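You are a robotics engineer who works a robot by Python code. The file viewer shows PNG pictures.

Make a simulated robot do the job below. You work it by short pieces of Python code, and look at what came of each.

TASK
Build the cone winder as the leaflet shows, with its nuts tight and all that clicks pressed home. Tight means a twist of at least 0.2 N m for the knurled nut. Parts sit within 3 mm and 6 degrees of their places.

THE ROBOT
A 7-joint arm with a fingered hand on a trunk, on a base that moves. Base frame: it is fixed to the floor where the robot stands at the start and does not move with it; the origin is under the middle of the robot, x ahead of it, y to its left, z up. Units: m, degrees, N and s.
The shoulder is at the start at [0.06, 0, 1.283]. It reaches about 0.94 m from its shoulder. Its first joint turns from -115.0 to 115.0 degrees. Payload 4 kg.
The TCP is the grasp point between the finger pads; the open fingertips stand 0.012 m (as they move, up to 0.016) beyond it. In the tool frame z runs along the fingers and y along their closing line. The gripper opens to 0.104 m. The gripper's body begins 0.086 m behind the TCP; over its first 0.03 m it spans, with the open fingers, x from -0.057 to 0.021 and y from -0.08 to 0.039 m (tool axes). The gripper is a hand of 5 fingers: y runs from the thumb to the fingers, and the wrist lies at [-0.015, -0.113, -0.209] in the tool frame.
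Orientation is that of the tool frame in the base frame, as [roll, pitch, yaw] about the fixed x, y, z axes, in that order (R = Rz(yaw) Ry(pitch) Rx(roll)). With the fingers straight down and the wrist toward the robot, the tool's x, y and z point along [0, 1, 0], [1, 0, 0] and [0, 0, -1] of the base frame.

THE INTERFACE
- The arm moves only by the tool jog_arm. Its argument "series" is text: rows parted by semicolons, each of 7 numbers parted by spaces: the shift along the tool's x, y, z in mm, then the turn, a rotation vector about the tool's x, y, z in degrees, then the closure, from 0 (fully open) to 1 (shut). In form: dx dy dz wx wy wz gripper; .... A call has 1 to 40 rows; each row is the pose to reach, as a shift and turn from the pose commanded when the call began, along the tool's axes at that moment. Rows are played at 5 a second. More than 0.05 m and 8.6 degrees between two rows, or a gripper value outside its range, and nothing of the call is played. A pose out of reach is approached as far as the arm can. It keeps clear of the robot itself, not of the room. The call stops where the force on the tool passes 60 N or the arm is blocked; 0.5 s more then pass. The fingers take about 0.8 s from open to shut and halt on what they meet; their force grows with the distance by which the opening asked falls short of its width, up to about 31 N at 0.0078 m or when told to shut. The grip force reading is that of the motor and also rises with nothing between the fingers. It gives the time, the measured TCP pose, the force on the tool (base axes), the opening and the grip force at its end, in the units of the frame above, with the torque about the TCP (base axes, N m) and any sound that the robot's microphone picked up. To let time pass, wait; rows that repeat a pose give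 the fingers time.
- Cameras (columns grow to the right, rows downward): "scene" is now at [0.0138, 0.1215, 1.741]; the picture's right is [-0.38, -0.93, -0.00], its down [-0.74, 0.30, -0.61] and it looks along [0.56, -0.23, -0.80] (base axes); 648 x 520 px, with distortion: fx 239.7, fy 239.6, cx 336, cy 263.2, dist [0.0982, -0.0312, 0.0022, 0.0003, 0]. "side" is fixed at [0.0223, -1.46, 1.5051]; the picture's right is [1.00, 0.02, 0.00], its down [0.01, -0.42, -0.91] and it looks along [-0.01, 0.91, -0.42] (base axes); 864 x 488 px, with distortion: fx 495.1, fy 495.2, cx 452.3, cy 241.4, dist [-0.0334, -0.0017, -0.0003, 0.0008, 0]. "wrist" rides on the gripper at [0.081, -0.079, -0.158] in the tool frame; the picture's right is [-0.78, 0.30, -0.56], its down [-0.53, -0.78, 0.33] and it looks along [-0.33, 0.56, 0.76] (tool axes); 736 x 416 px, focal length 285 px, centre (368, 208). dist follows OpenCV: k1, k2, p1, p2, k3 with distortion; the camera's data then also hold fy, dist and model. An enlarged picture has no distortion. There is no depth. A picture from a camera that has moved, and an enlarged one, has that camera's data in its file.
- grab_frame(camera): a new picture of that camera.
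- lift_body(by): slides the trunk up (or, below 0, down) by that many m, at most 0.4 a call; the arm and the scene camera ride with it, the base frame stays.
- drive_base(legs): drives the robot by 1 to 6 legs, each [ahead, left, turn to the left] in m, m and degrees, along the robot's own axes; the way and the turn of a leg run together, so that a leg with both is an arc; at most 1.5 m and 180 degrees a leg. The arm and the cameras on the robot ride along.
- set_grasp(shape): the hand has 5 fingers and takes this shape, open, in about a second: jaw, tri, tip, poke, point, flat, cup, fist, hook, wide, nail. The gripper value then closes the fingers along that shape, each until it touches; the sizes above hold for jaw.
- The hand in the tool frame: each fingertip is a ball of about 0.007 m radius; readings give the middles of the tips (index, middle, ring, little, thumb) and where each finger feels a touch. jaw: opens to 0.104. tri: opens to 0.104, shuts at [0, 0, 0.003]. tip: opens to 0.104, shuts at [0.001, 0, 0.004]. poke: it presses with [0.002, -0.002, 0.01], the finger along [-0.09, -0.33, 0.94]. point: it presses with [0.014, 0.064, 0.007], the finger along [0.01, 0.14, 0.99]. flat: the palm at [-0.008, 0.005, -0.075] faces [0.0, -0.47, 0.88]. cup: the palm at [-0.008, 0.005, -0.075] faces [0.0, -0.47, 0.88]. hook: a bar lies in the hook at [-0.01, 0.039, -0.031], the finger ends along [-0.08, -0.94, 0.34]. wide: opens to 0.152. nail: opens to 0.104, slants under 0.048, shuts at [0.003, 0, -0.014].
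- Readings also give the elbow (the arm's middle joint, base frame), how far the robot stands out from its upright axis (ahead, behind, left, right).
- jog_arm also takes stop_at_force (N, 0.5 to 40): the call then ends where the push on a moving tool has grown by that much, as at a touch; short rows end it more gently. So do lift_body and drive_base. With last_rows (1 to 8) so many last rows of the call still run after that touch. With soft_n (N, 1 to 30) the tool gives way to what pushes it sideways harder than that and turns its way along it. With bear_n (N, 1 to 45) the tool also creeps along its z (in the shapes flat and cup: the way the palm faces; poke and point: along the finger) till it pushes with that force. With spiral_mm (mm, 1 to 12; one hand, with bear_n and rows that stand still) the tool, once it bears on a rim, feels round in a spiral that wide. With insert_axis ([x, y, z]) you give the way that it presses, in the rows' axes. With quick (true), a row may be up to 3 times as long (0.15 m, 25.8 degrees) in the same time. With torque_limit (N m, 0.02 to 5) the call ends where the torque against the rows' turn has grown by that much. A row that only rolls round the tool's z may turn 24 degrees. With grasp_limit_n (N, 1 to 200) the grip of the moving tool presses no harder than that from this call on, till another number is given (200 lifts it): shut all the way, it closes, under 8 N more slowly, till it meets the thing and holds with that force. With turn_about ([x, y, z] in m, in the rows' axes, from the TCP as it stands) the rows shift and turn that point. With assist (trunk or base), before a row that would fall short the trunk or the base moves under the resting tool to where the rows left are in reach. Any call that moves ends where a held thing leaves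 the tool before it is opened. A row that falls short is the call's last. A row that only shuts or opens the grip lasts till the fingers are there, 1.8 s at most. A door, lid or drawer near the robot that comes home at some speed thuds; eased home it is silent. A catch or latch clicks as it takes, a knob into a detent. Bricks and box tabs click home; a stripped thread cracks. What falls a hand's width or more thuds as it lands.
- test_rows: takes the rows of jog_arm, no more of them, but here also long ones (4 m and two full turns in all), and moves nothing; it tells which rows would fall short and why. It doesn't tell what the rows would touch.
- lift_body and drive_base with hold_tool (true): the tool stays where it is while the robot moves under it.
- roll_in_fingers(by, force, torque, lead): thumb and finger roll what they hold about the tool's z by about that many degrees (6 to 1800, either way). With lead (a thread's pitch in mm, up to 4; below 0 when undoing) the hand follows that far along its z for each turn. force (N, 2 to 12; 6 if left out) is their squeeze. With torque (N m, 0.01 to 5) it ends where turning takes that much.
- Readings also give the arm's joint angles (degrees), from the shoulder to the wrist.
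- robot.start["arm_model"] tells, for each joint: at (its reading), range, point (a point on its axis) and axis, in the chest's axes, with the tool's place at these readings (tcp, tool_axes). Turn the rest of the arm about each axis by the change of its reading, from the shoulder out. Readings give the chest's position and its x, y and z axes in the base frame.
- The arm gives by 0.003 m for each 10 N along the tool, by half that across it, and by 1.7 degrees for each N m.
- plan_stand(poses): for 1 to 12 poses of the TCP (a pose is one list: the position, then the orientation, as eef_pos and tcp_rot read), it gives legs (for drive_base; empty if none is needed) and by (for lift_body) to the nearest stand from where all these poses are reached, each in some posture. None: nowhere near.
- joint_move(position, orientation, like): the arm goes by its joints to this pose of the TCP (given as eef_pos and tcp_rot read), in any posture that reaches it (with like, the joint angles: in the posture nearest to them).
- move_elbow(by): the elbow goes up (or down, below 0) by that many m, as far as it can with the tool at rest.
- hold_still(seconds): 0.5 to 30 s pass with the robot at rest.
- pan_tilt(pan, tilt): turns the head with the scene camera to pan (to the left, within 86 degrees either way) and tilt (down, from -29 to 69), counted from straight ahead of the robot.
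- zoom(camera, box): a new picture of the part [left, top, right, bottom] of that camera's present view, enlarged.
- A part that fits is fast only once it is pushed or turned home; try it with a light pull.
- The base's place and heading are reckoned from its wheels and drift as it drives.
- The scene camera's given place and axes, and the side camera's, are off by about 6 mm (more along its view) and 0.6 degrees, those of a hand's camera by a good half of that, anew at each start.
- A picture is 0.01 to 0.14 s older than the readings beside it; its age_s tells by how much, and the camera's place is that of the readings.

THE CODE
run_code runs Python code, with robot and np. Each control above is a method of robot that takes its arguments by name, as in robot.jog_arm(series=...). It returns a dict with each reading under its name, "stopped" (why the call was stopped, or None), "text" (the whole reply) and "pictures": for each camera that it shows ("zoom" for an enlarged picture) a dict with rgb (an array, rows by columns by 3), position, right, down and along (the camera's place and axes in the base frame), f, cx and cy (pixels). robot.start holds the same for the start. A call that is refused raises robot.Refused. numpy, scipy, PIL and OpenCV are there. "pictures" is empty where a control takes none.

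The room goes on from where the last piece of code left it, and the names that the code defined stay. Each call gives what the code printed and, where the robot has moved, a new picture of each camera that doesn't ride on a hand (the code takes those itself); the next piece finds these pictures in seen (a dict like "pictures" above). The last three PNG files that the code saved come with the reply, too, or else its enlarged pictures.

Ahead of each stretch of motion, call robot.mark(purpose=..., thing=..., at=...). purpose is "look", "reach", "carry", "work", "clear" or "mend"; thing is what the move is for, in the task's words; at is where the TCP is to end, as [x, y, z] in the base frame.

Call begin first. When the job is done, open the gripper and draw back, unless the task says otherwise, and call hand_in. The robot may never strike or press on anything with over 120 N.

Request:
begin()

```text
The code runs in /workdir/runs/start0.
clock: 0.0
eef_pos: [0.3739, -0.4342, 1.0702]
tcp_rot: [-179.9, -0.1, 90.0]
contact_force: [1.0, 0.2, 0.2]
torque: [0.03, 0.02, 0.01]
opening: 0.1035
gripper_force: 0.0
shape: jaw
fingertips: [[0.0059, 0.0578, 0.0031], [-0.011, 0.059, 0.0044], [-0.0278, 0.0585, 0.0], [-0.0428, 0.0576, -0.0189], [0.0002, -0.0588, 0.0016]]
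joint angles: [60.3, 45.0, -8.2, 90.9, 61.4, 45.7, -110.8]
elbow: [0.1814, -0.2148, 1.5273]
trunk travel left (down, up): [-0.863, 0.127]
robot x, y, heading: [-0.0021, 0.0013, 0.0]
stands out: [0.449, 0.276, 0.276, 0.507]
chest position: [0.0015, -0.0012, 1.2826]
chest axes: [[1.0, 0.0, -0.0009], [0.0, 1.0, 0.001], [0.0009, -0.001, 1.0]]
head pan, tilt: [-22.3, 52.6]
at 0 s; pictures: scene, side
```

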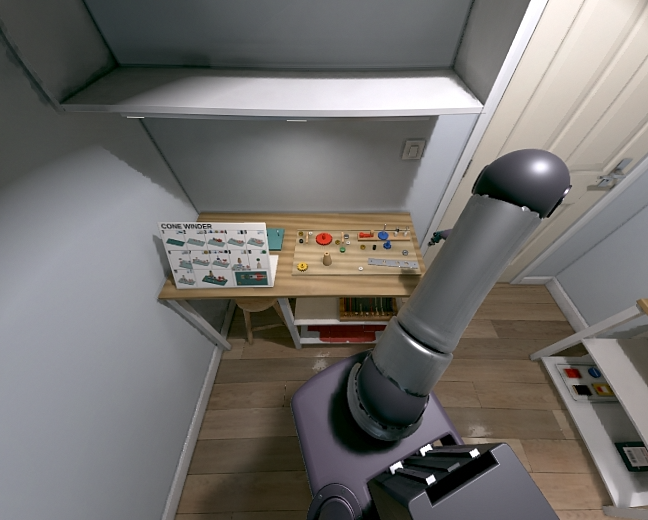

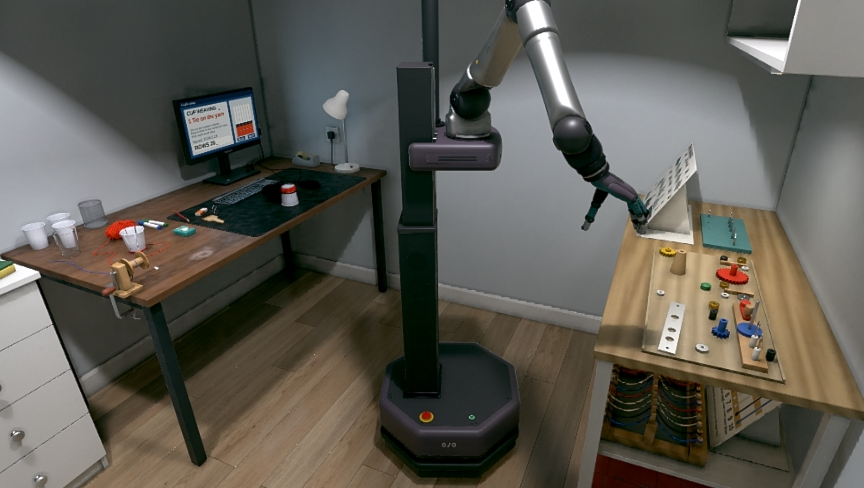

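```python
from PIL import Image
import cv2, json
print({k:v for k,v in robot.start.items() if k not in('pictures','text')})
def Z(cam,box,name):
    r=robot.zoom(camera=cam,box=box)
    p=r['pictures']['zoom']
    Image.fromarray(p['rgb']).save(name+'.png')
    print(name,p['rgb'].shape,{k:v for k,v in p.items() if k!='rgb'})
    return p
z1=Z('scene',[155,210,285,300],'z1')
z2=Z('scene',[285,210,430,290],'z2')
z3=Z('side',[620,190,800,400],'z3')
```

```text
{'stopped': None, 'clock': 0.0, 'eef_pos': [0.3739, -0.4342, 1.0702], 'tcp_rot': [-179.9, -0.1, 90.0], 'contact_force': [1.0, 0.2, 0.2], 'torque': [0.03, 0.02, 0.01], 'opening': 0.1035, 'gripper_force': 0.0, 'shape': 'jaw', 'fingertips': [[0.0059, 0.0578, 0.0031], [-0.011, 0.059, 0.0044], [-0.0278, 0.0585, 0.0], [-0.0428, 0.0576, -0.0189], [0.0002, -0.0588, 0.0016]], 'joint angles': [60.3, 45.0, -8.2, 90.9, 61.4, 45.7, -110.8], 'elbow': [0.1814, -0.2148, 1.5273], 'trunk travel left (down, up)': [-0.863, 0.127], 'robot x, y, heading': [-0.0021, 0.0013, 0.0], 'stands out': [0.449, 0.276, 0.276, 0.507], 'chest position': [0.0015, -0.0012, 1.2826], 'chest axes': [[1.0, 0.0, -0.0009], [0.0, 1.0, 0.001], [0.0009, -0.001, 1.0]], 'head pan, tilt': [-22.3, 52.6], 'arm_model': {'at': [60.29, 45.02, -8.18, 90.9, 61.37, 45.67, -110.81], 'range': [[-112.0, 112.0], [-18.0, 155.0], [-147.0, 147.0], [2.0, 152.0], [-164.0, 164.0], [-115.0, 115.0], [-172.0, 172.0]], 'point': [[0.059, 0.0012, -0.0998], [0.0589, 0.0013, 0.0002], [0.0956, -0.0632, 0.0745], [0.1813, -0.2135, 0.2479], [0.2058, -0.2885, 0.1684], [0.2577, -0.4477, -0.0007], [0.2999, -0.4478, -0.0565]], 'axis': [[0.0009, -0.001, -1.0], [0.8686, 0.4956, 0.0003], [0.3499, -0.6136, 0.7078], [0.9097, 0.4031, -0.1003], [0.2183, -0.6693, -0.7103], [0.746, -0.3547, 0.5635], [0.6025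, -0.0007, -0.7981]], 'slides': [False, False, False, False, False, False, False], 'tcp': [0.3714, -0.4329, -0.2098], 'tool_axes': [[0.0, 1.0, -0.0009], [1.0, 0.0, 0.0009], [0.0009, -0.0009, -1.0]]}}
z1 (520, 648, 3) {'position': array([0.0138, 0.1215, 1.741 ]), 'right': array([-3.788e-01, -9.255e-01, -6.000e-04]), 'down': array([-0.7357,  0.3016, -0.6064]), 'along': array([ 0.5614, -0.2293, -0.7951]), 'f': 1262.1, 'cx': 914.4, 'cy': 302.8, 'age_s': 0.039}
z2 (520, 648, 3) {'position': array([0.0138, 0.1215, 1.741 ]), 'right': array([-3.788e-01, -9.255e-01, -6.000e-04]), 'down': array([-0.7357,  0.3016, -0.6064]), 'along': array([ 0.5614, -0.2293, -0.7951]), 'f': 1082.9, 'cx': 229.4, 'cy': 319.1, 'age_s': 0.039}
z3 (486, 864, 3) {'position': array([ 0.0223, -1.46  ,  1.5051]), 'right': array([0.9999, 0.0155, 0.    ]), 'down': array([ 0.0065, -0.4219, -0.9066]), 'along': array([-0.014 ,  0.9065, -0.4219]), 'f': 1124.3, 'cx': -161.9, 'cy': 118.5, 'age_s': 0.026}
at 0 s; pictures: z1.png, z2.png, z3.png
```

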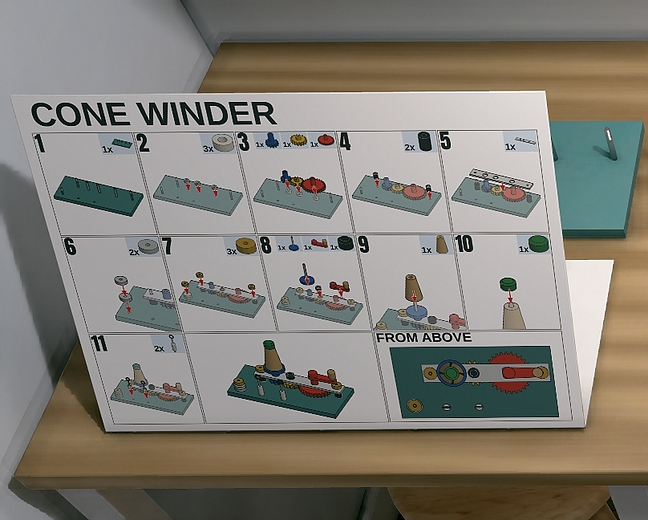

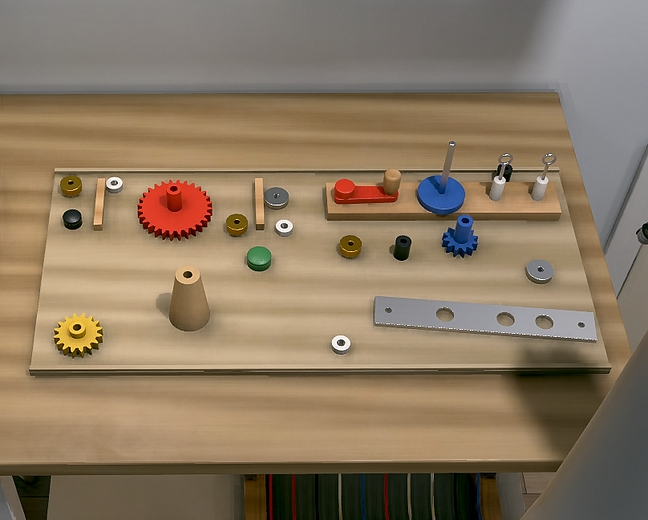

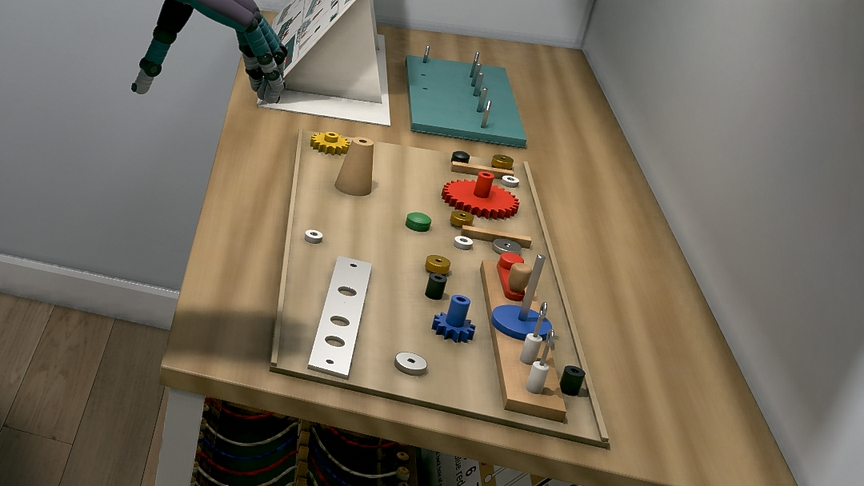

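```python
def ZZ(cam,box,name,sc=1.5):
    r=robot.zoom(camera=cam,box=box)
    p=r['pictures']['zoom']
    im=Image.fromarray(p['rgb'])
    im.resize((int(im.width*sc),int(im.height*sc)),Image.LANCZOS).save(name+'.png')
    return p
a=ZZ('scene',[160,226,208,264],'a',2)
b=ZZ('scene',[198,226,246,264],'b',2)
c=ZZ('scene',[228,226,276,264],'c',2)
```

```text
at 0 s; pictures: a.png, b.png, c.png
```

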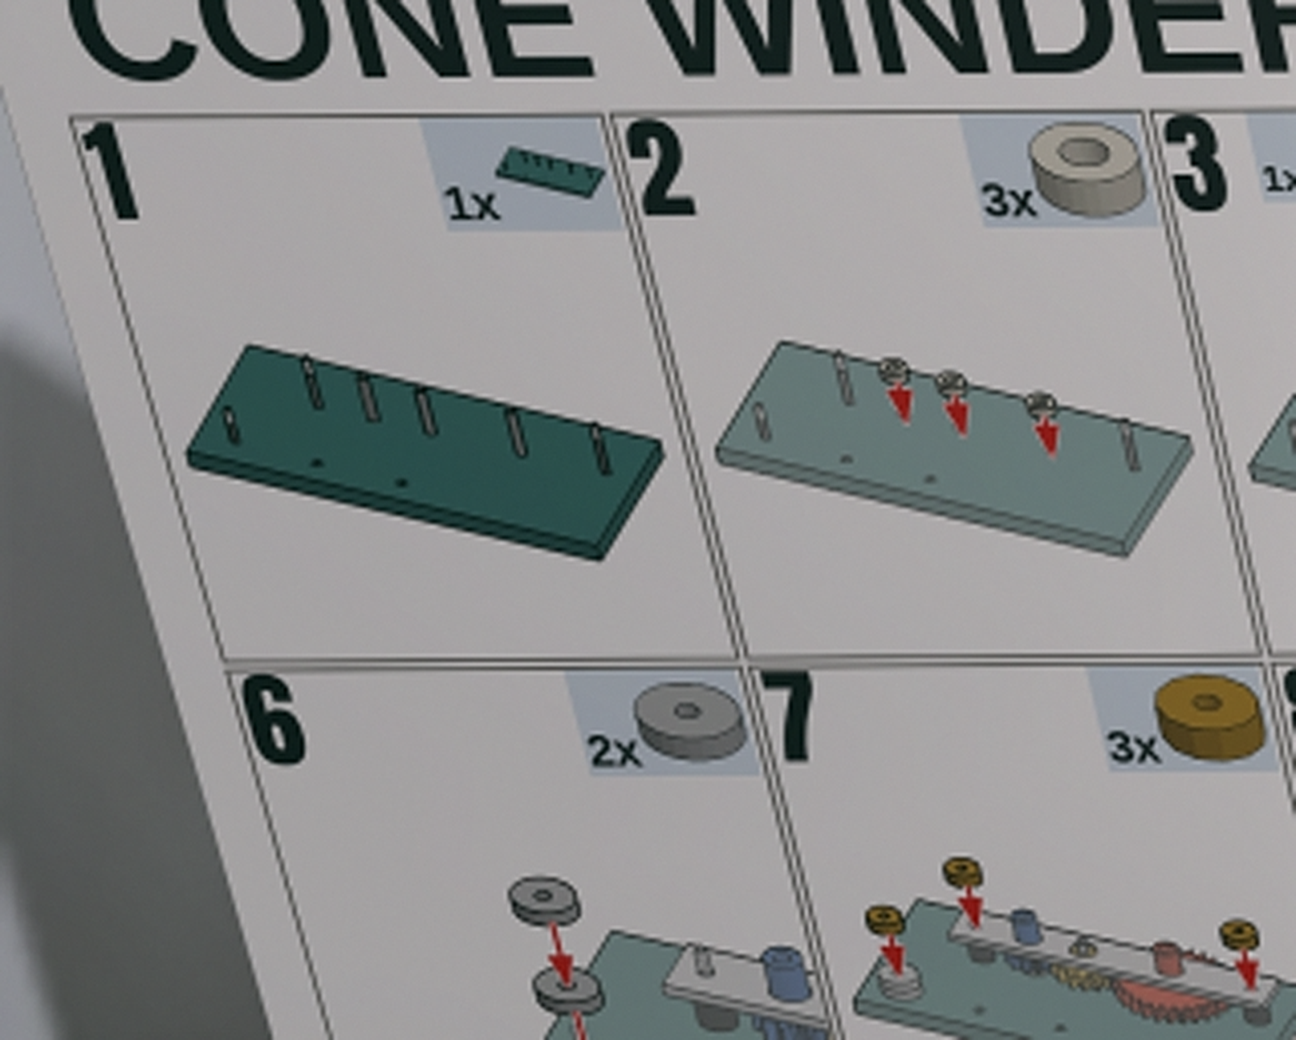

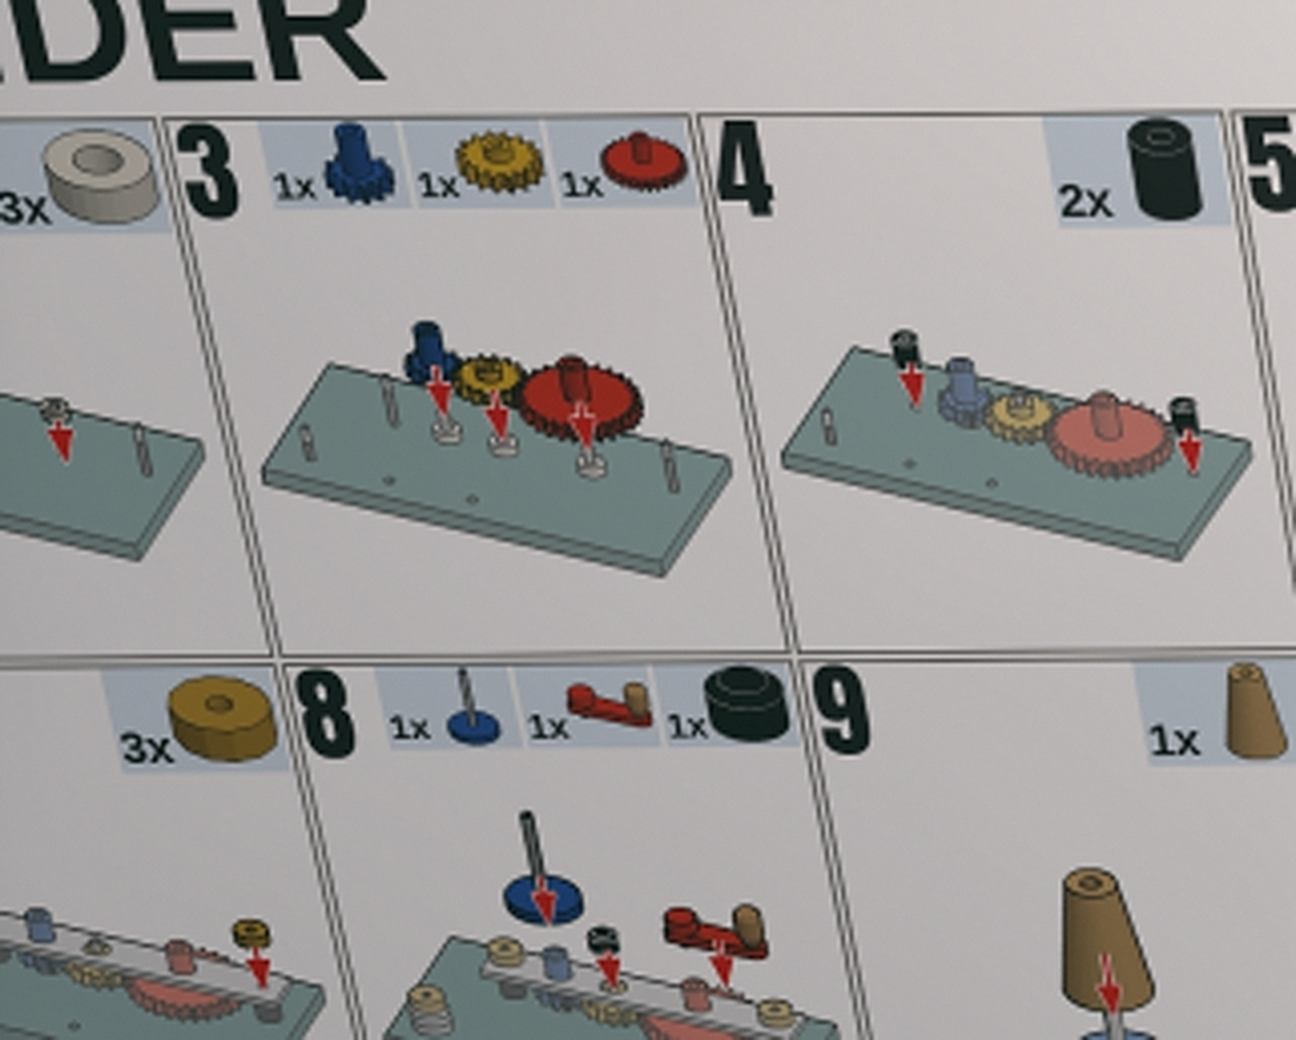

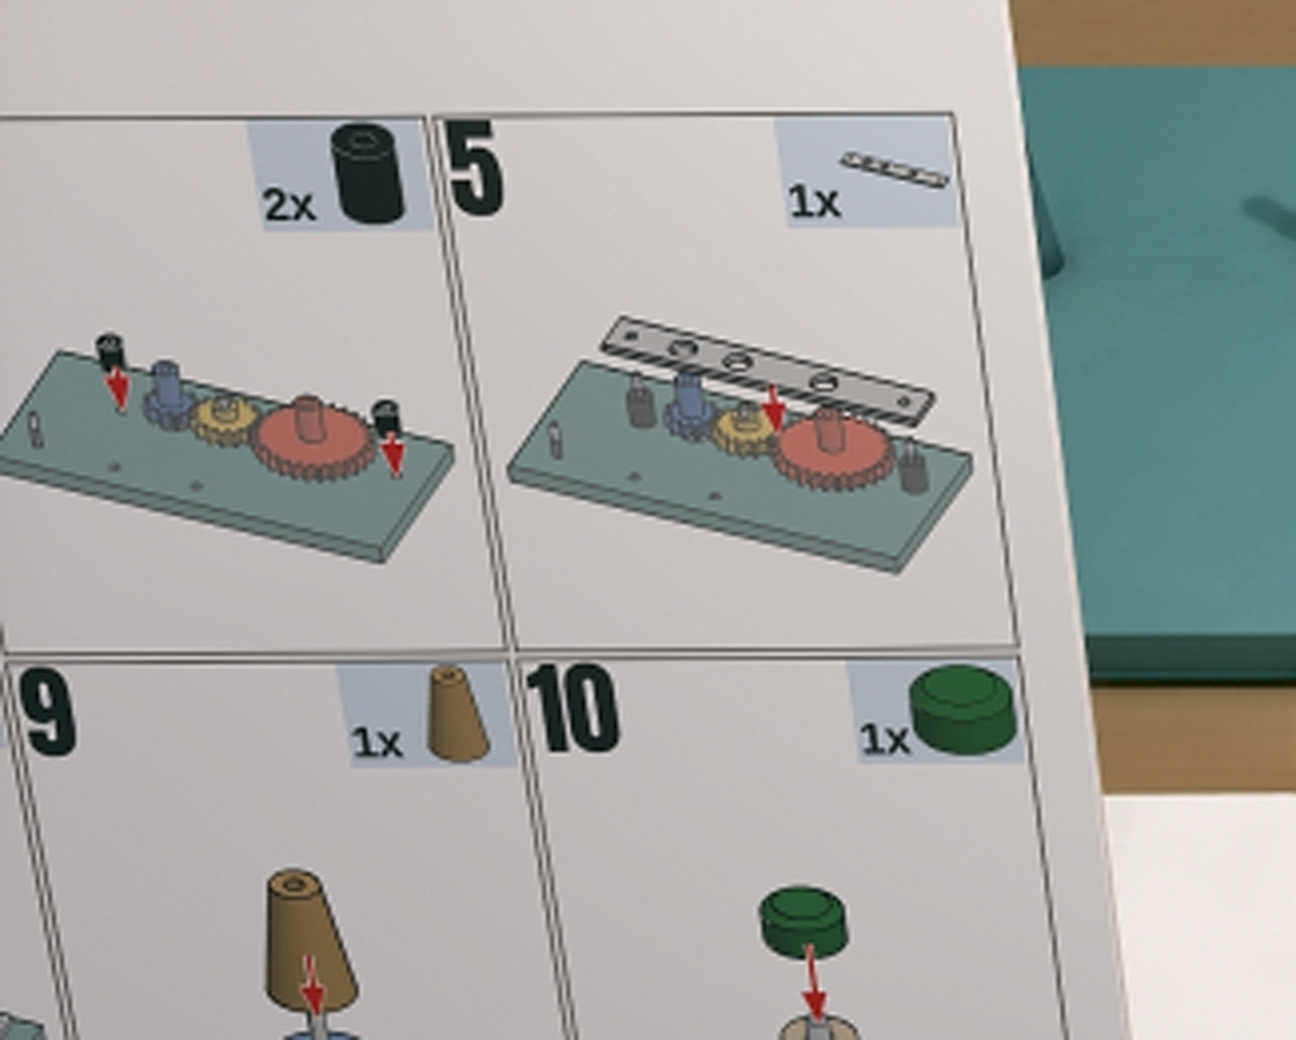

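```python
a=ZZ('scene',[166,248,214,288],'a',2)
b=ZZ('scene',[196,248,244,288],'b',2)
c=ZZ('scene',[228,250,276,290],'c',2)
```

```text
at 0 s; pictures: a.png, b.png, c.png
```

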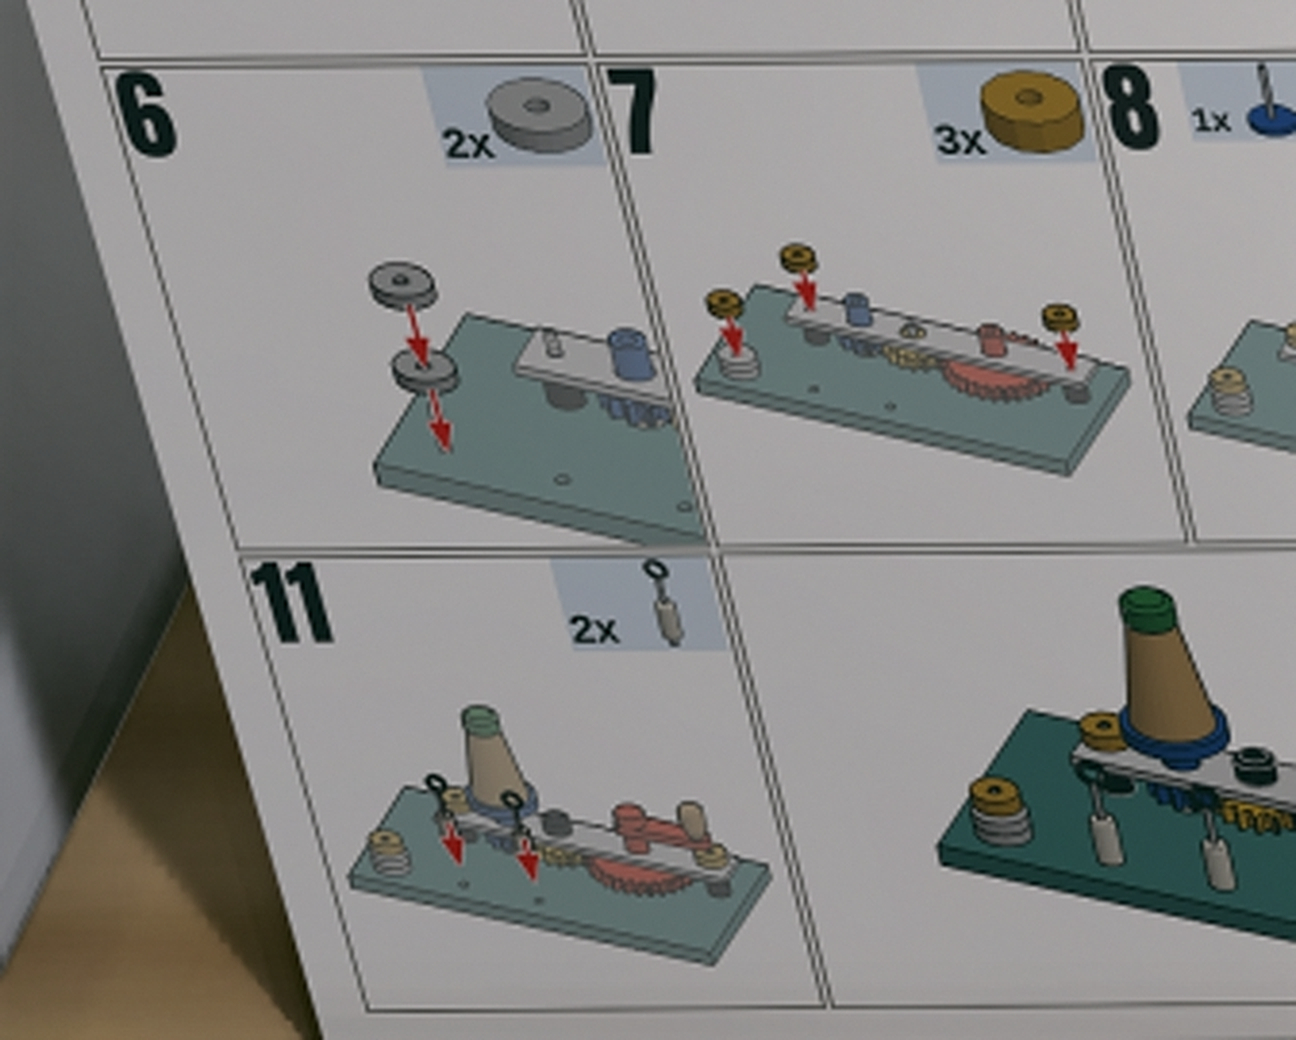

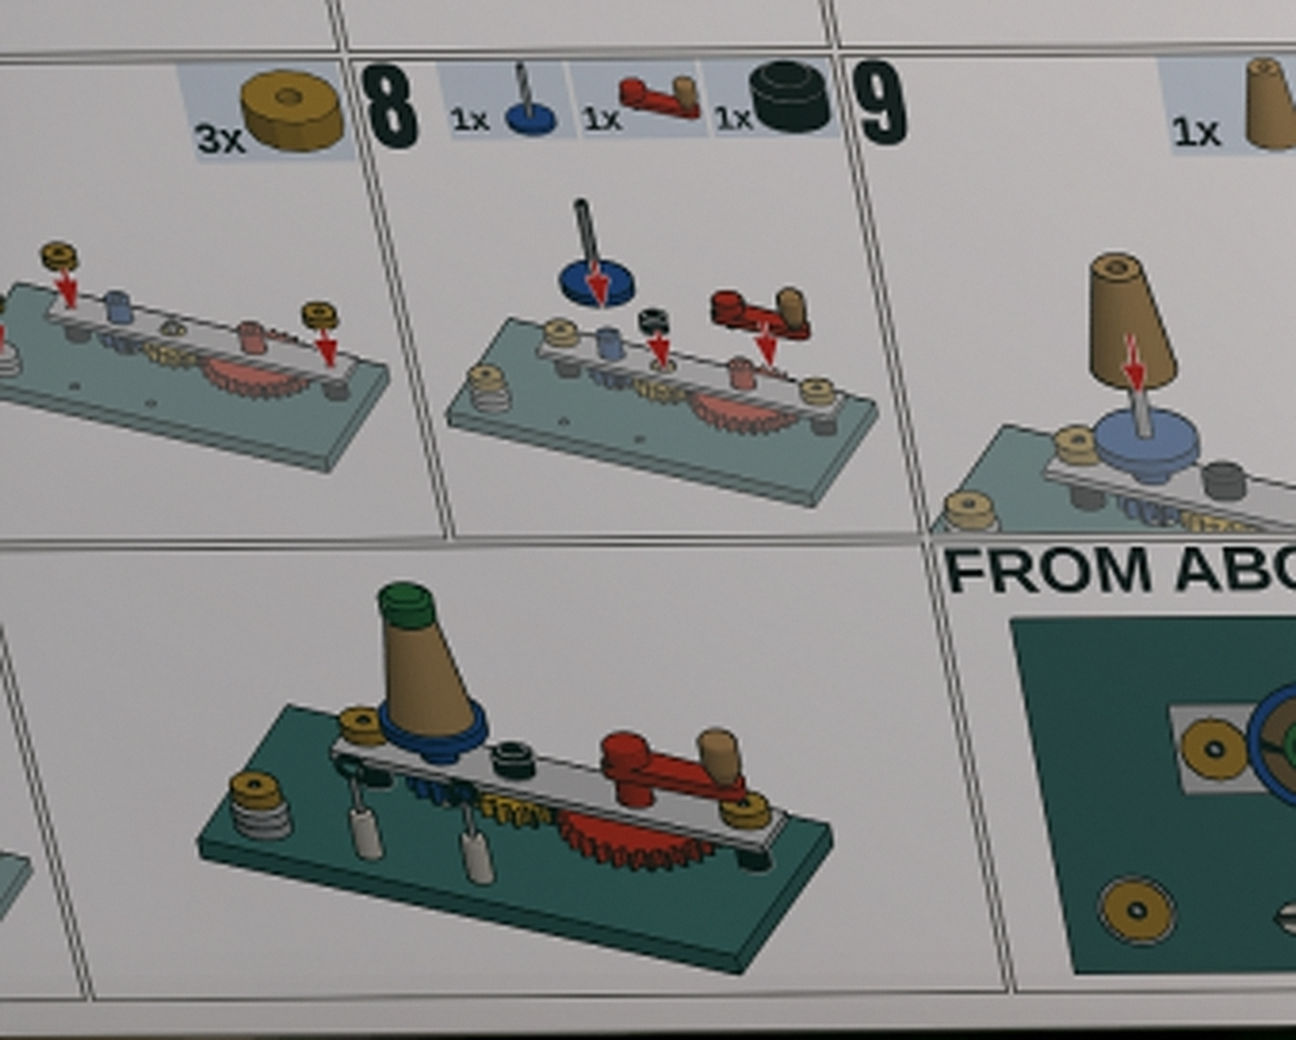

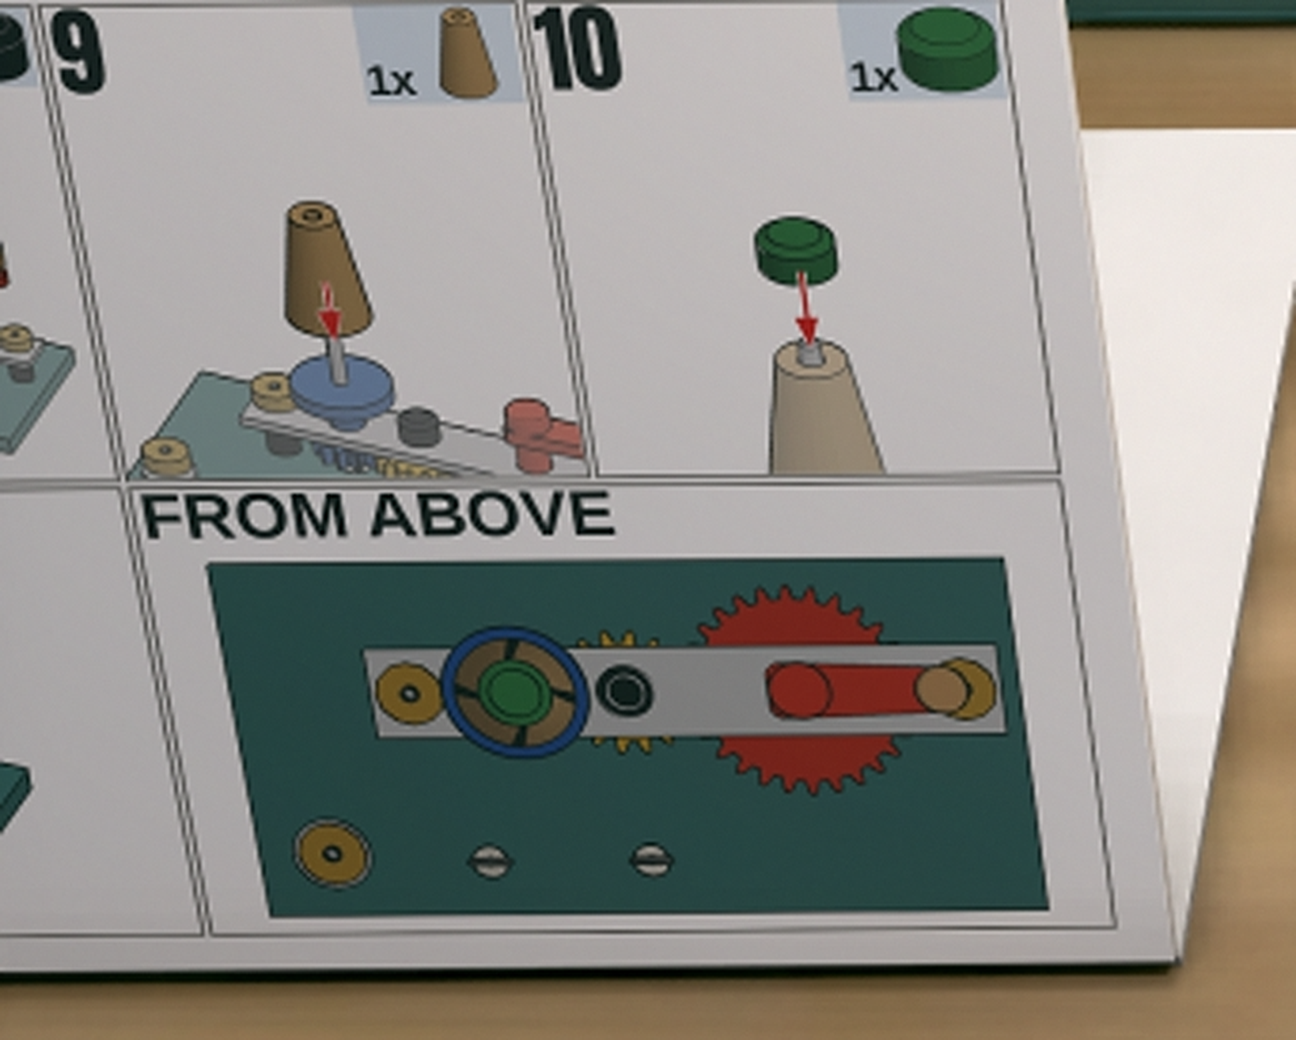

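```python
sa=ZZ('scene',[290,220,344,280],'a',2)
sb=ZZ('scene',[332,220,386,280],'b',2)
sc=ZZ('scene',[372,220,426,280],'c',2)
for p in (sa,sb,sc): print({k:v for k,v in p.items() if k!='rgb'}, p['rgb'].shape)
```

```text
{'position': array([0.0138, 0.1215, 1.741 ]), 'right': array([-3.788e-01, -9.255e-01, -6.000e-04]), 'down': array([-0.7357,  0.3016, -0.6064]), 'along': array([ 0.5614, -0.2293, -0.7951]), 'f': 2078.6, 'cx': 488.0, 'cy': 374.0, 'age_s': 0.039} (520, 648, 3)
{'position': array([0.0138, 0.1215, 1.741 ]), 'right': array([-3.788e-01, -9.255e-01, -6.000e-04]), 'down': array([-0.7357,  0.3016, -0.6064]), 'along': array([ 0.5614, -0.2293, -0.7951]), 'f': 2078.6, 'cx': 125.6, 'cy': 374.0, 'age_s': 0.039} (520, 648, 3)
{'position': array([0.0138, 0.1215, 1.741 ]), 'right': array([-3.788e-01, -9.255e-01, -6.000e-04]), 'down': array([-0.7357,  0.3016, -0.6064]), 'along': array([ 0.5614, -0.2293, -0.7951]), 'f': 2084.7, 'cx': -218.1, 'cy': 374.3, 'age_s': 0.039} (520, 648, 3)
at 0 s; pictures: a.png, b.png, c.png
```

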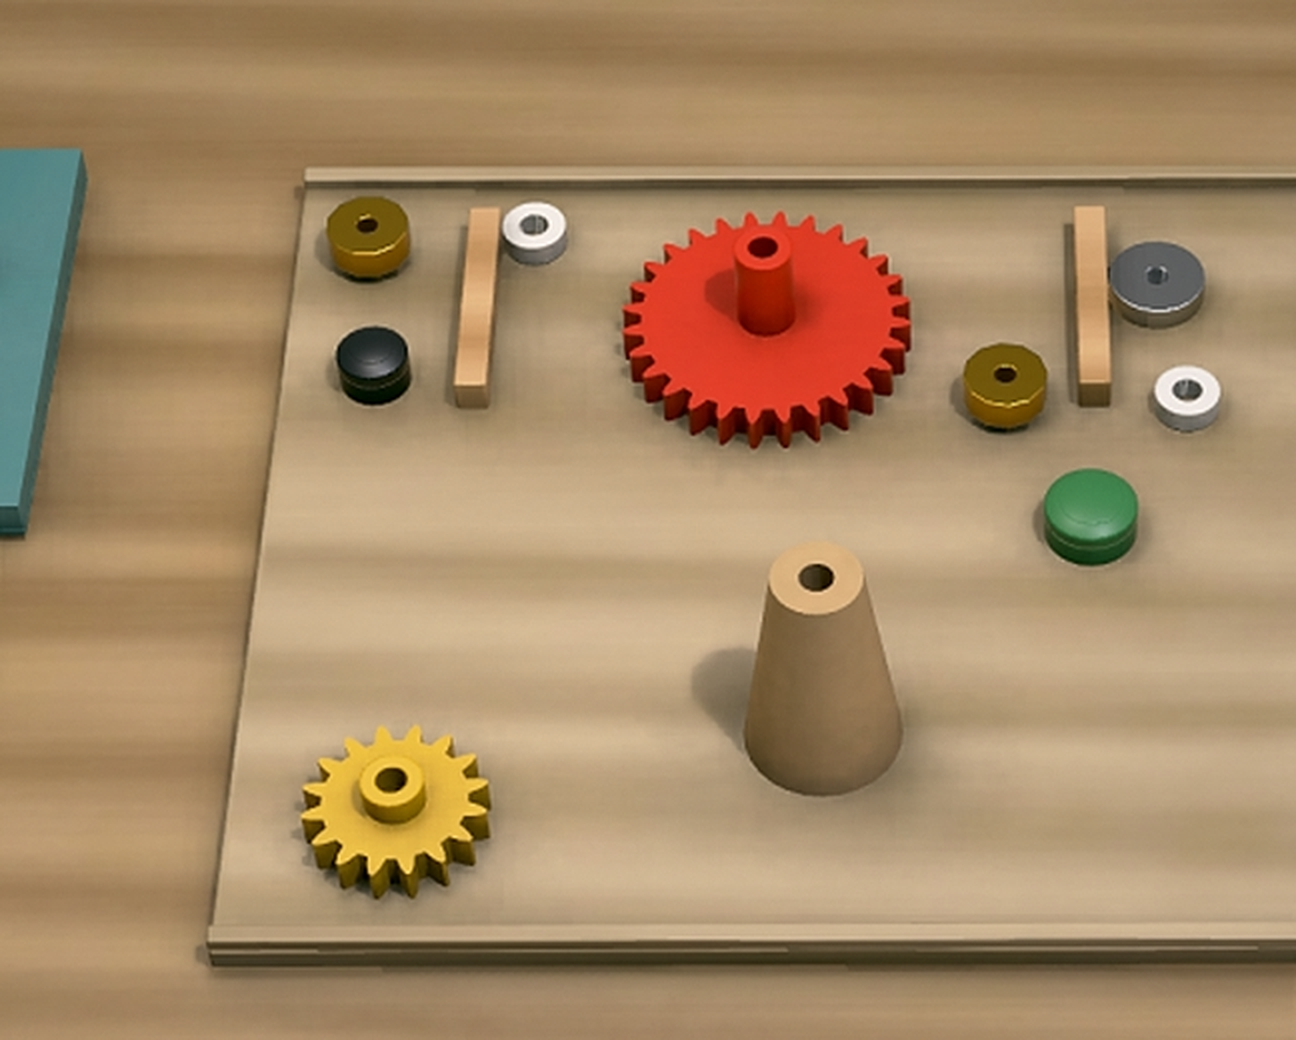

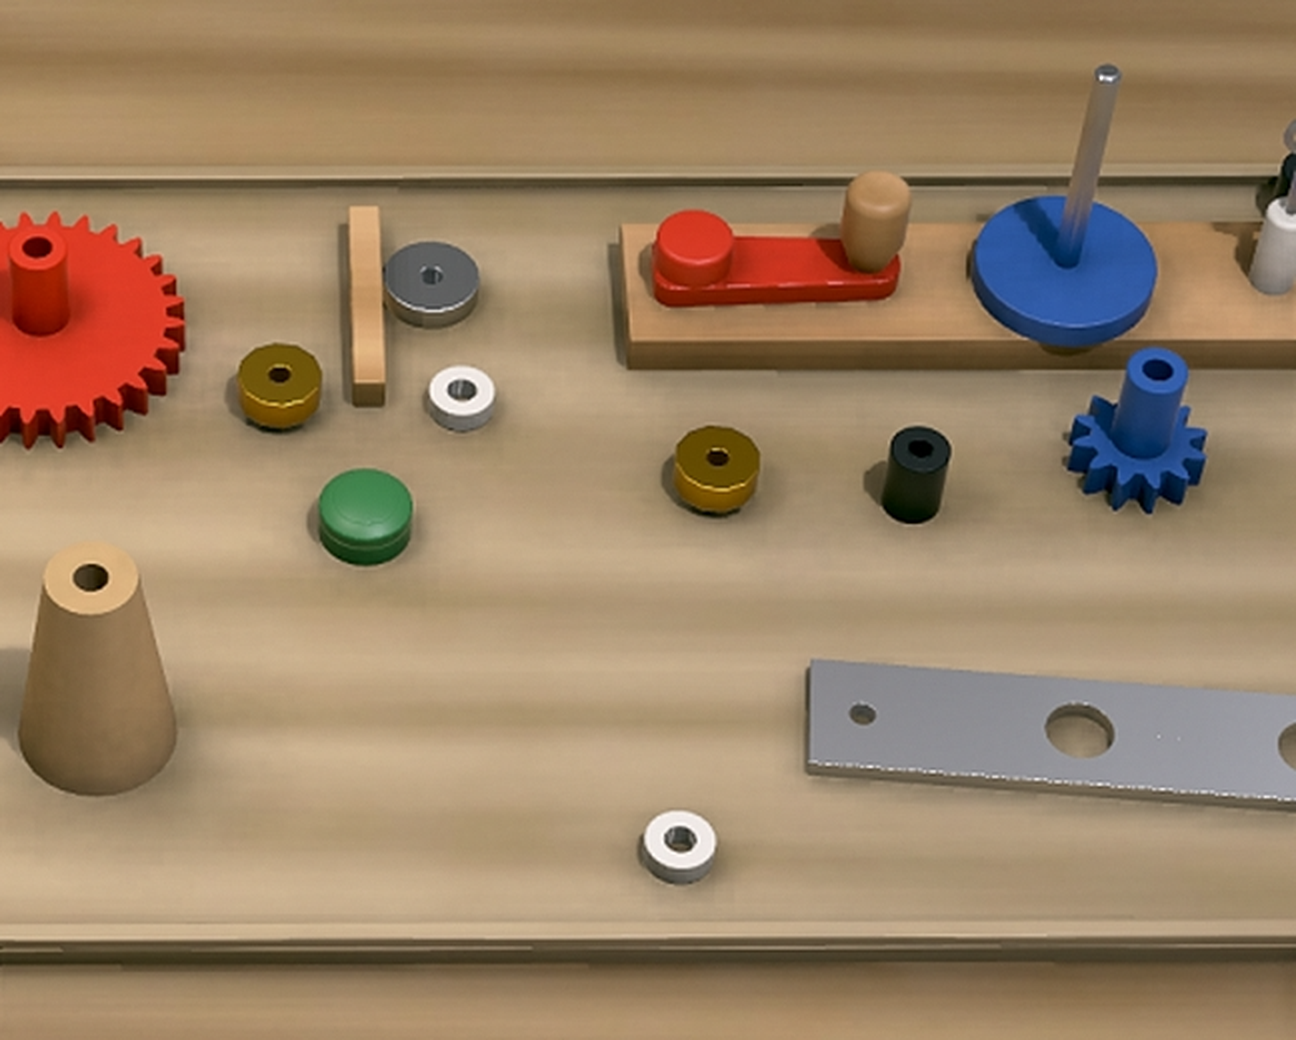

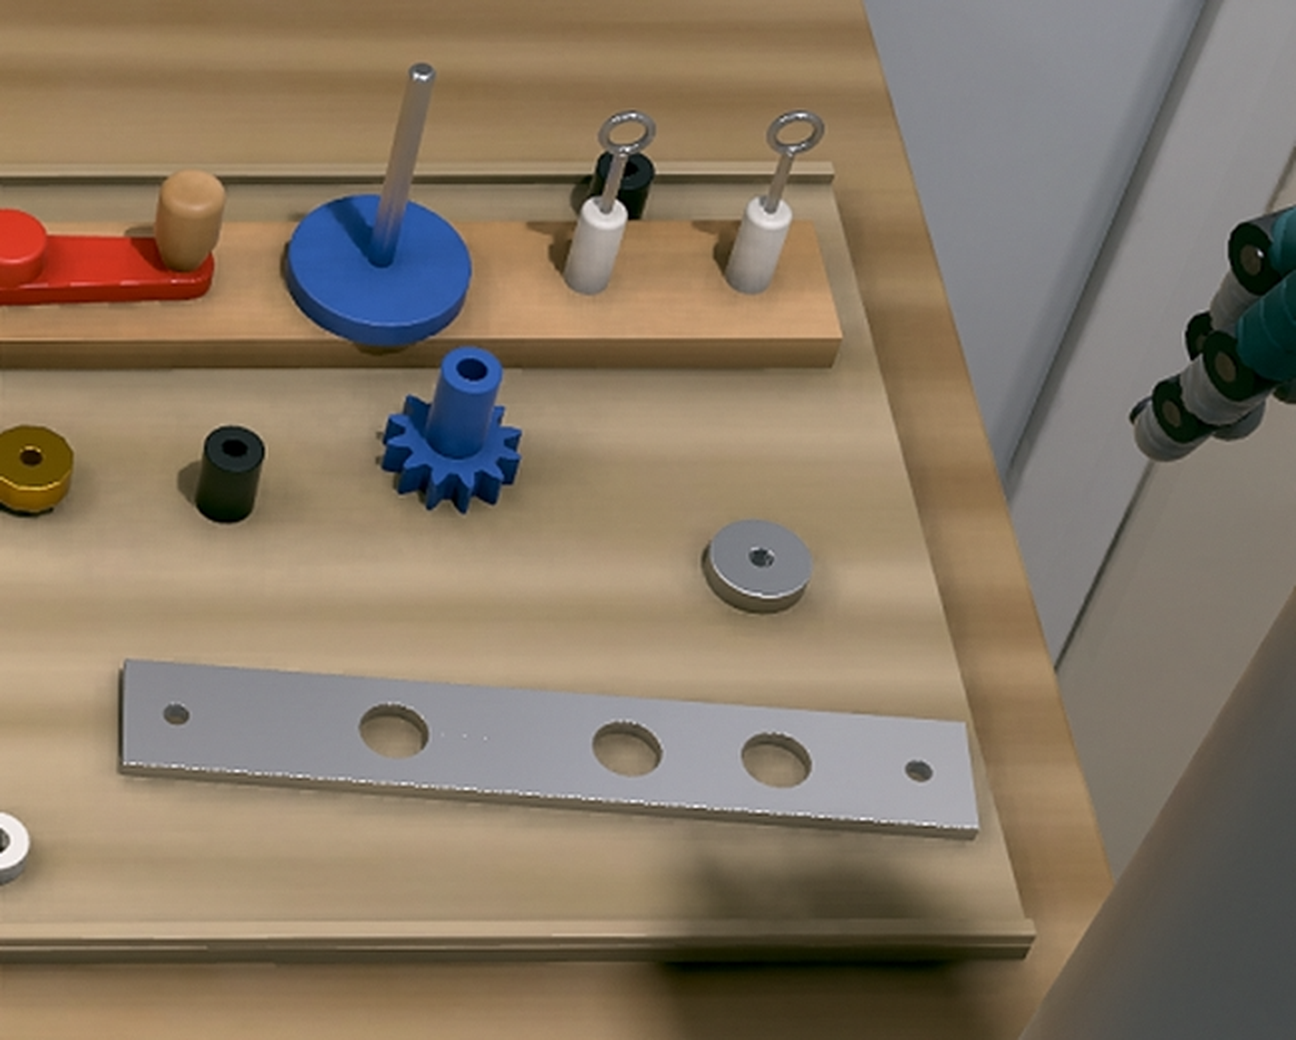

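```python
da=ZZ('side',[685,200,765,260],'a',1.5)
db=ZZ('side',[650,240,790,315],'b',1.5)
dc=ZZ('side',[640,295,790,385],'c',1.5)
for p in (da,db,dc): print({k:v for k,v in p.items() if k!='rgb'}, p['rgb'].shape)
```

```text
{'position': array([ 0.0223, -1.46  ,  1.5051]), 'right': array([0.9999, 0.0155, 0.    ]), 'down': array([ 0.0065, -0.4219, -0.9066]), 'along': array([-0.014 ,  0.9065, -0.4219]), 'f': 3960.6, 'cx': -1771.4, 'cy': 334.8, 'age_s': 0.026} (486, 864, 3)
{'position': array([ 0.0223, -1.46  ,  1.5051]), 'right': array([0.9999, 0.0155, 0.    ]), 'down': array([ 0.0065, -0.4219, -0.9066]), 'along': array([-0.014 ,  0.9065, -0.4219]), 'f': 2961.5, 'cx': -1188.1, 'cy': 23.4, 'age_s': 0.026} (486, 864, 3)
{'position': array([ 0.0223, -1.46  ,  1.5051]), 'right': array([0.9999, 0.0155, 0.    ]), 'down': array([ 0.0065, -0.4219, -0.9066]), 'along': array([-0.014 ,  0.9065, -0.4219]), 'f': 2603.8, 'cx': -968.2, 'cy': -283.5, 'age_s': 0.026} (486, 864, 3)
at 0 s; pictures: a.png, b.png, c.png
```

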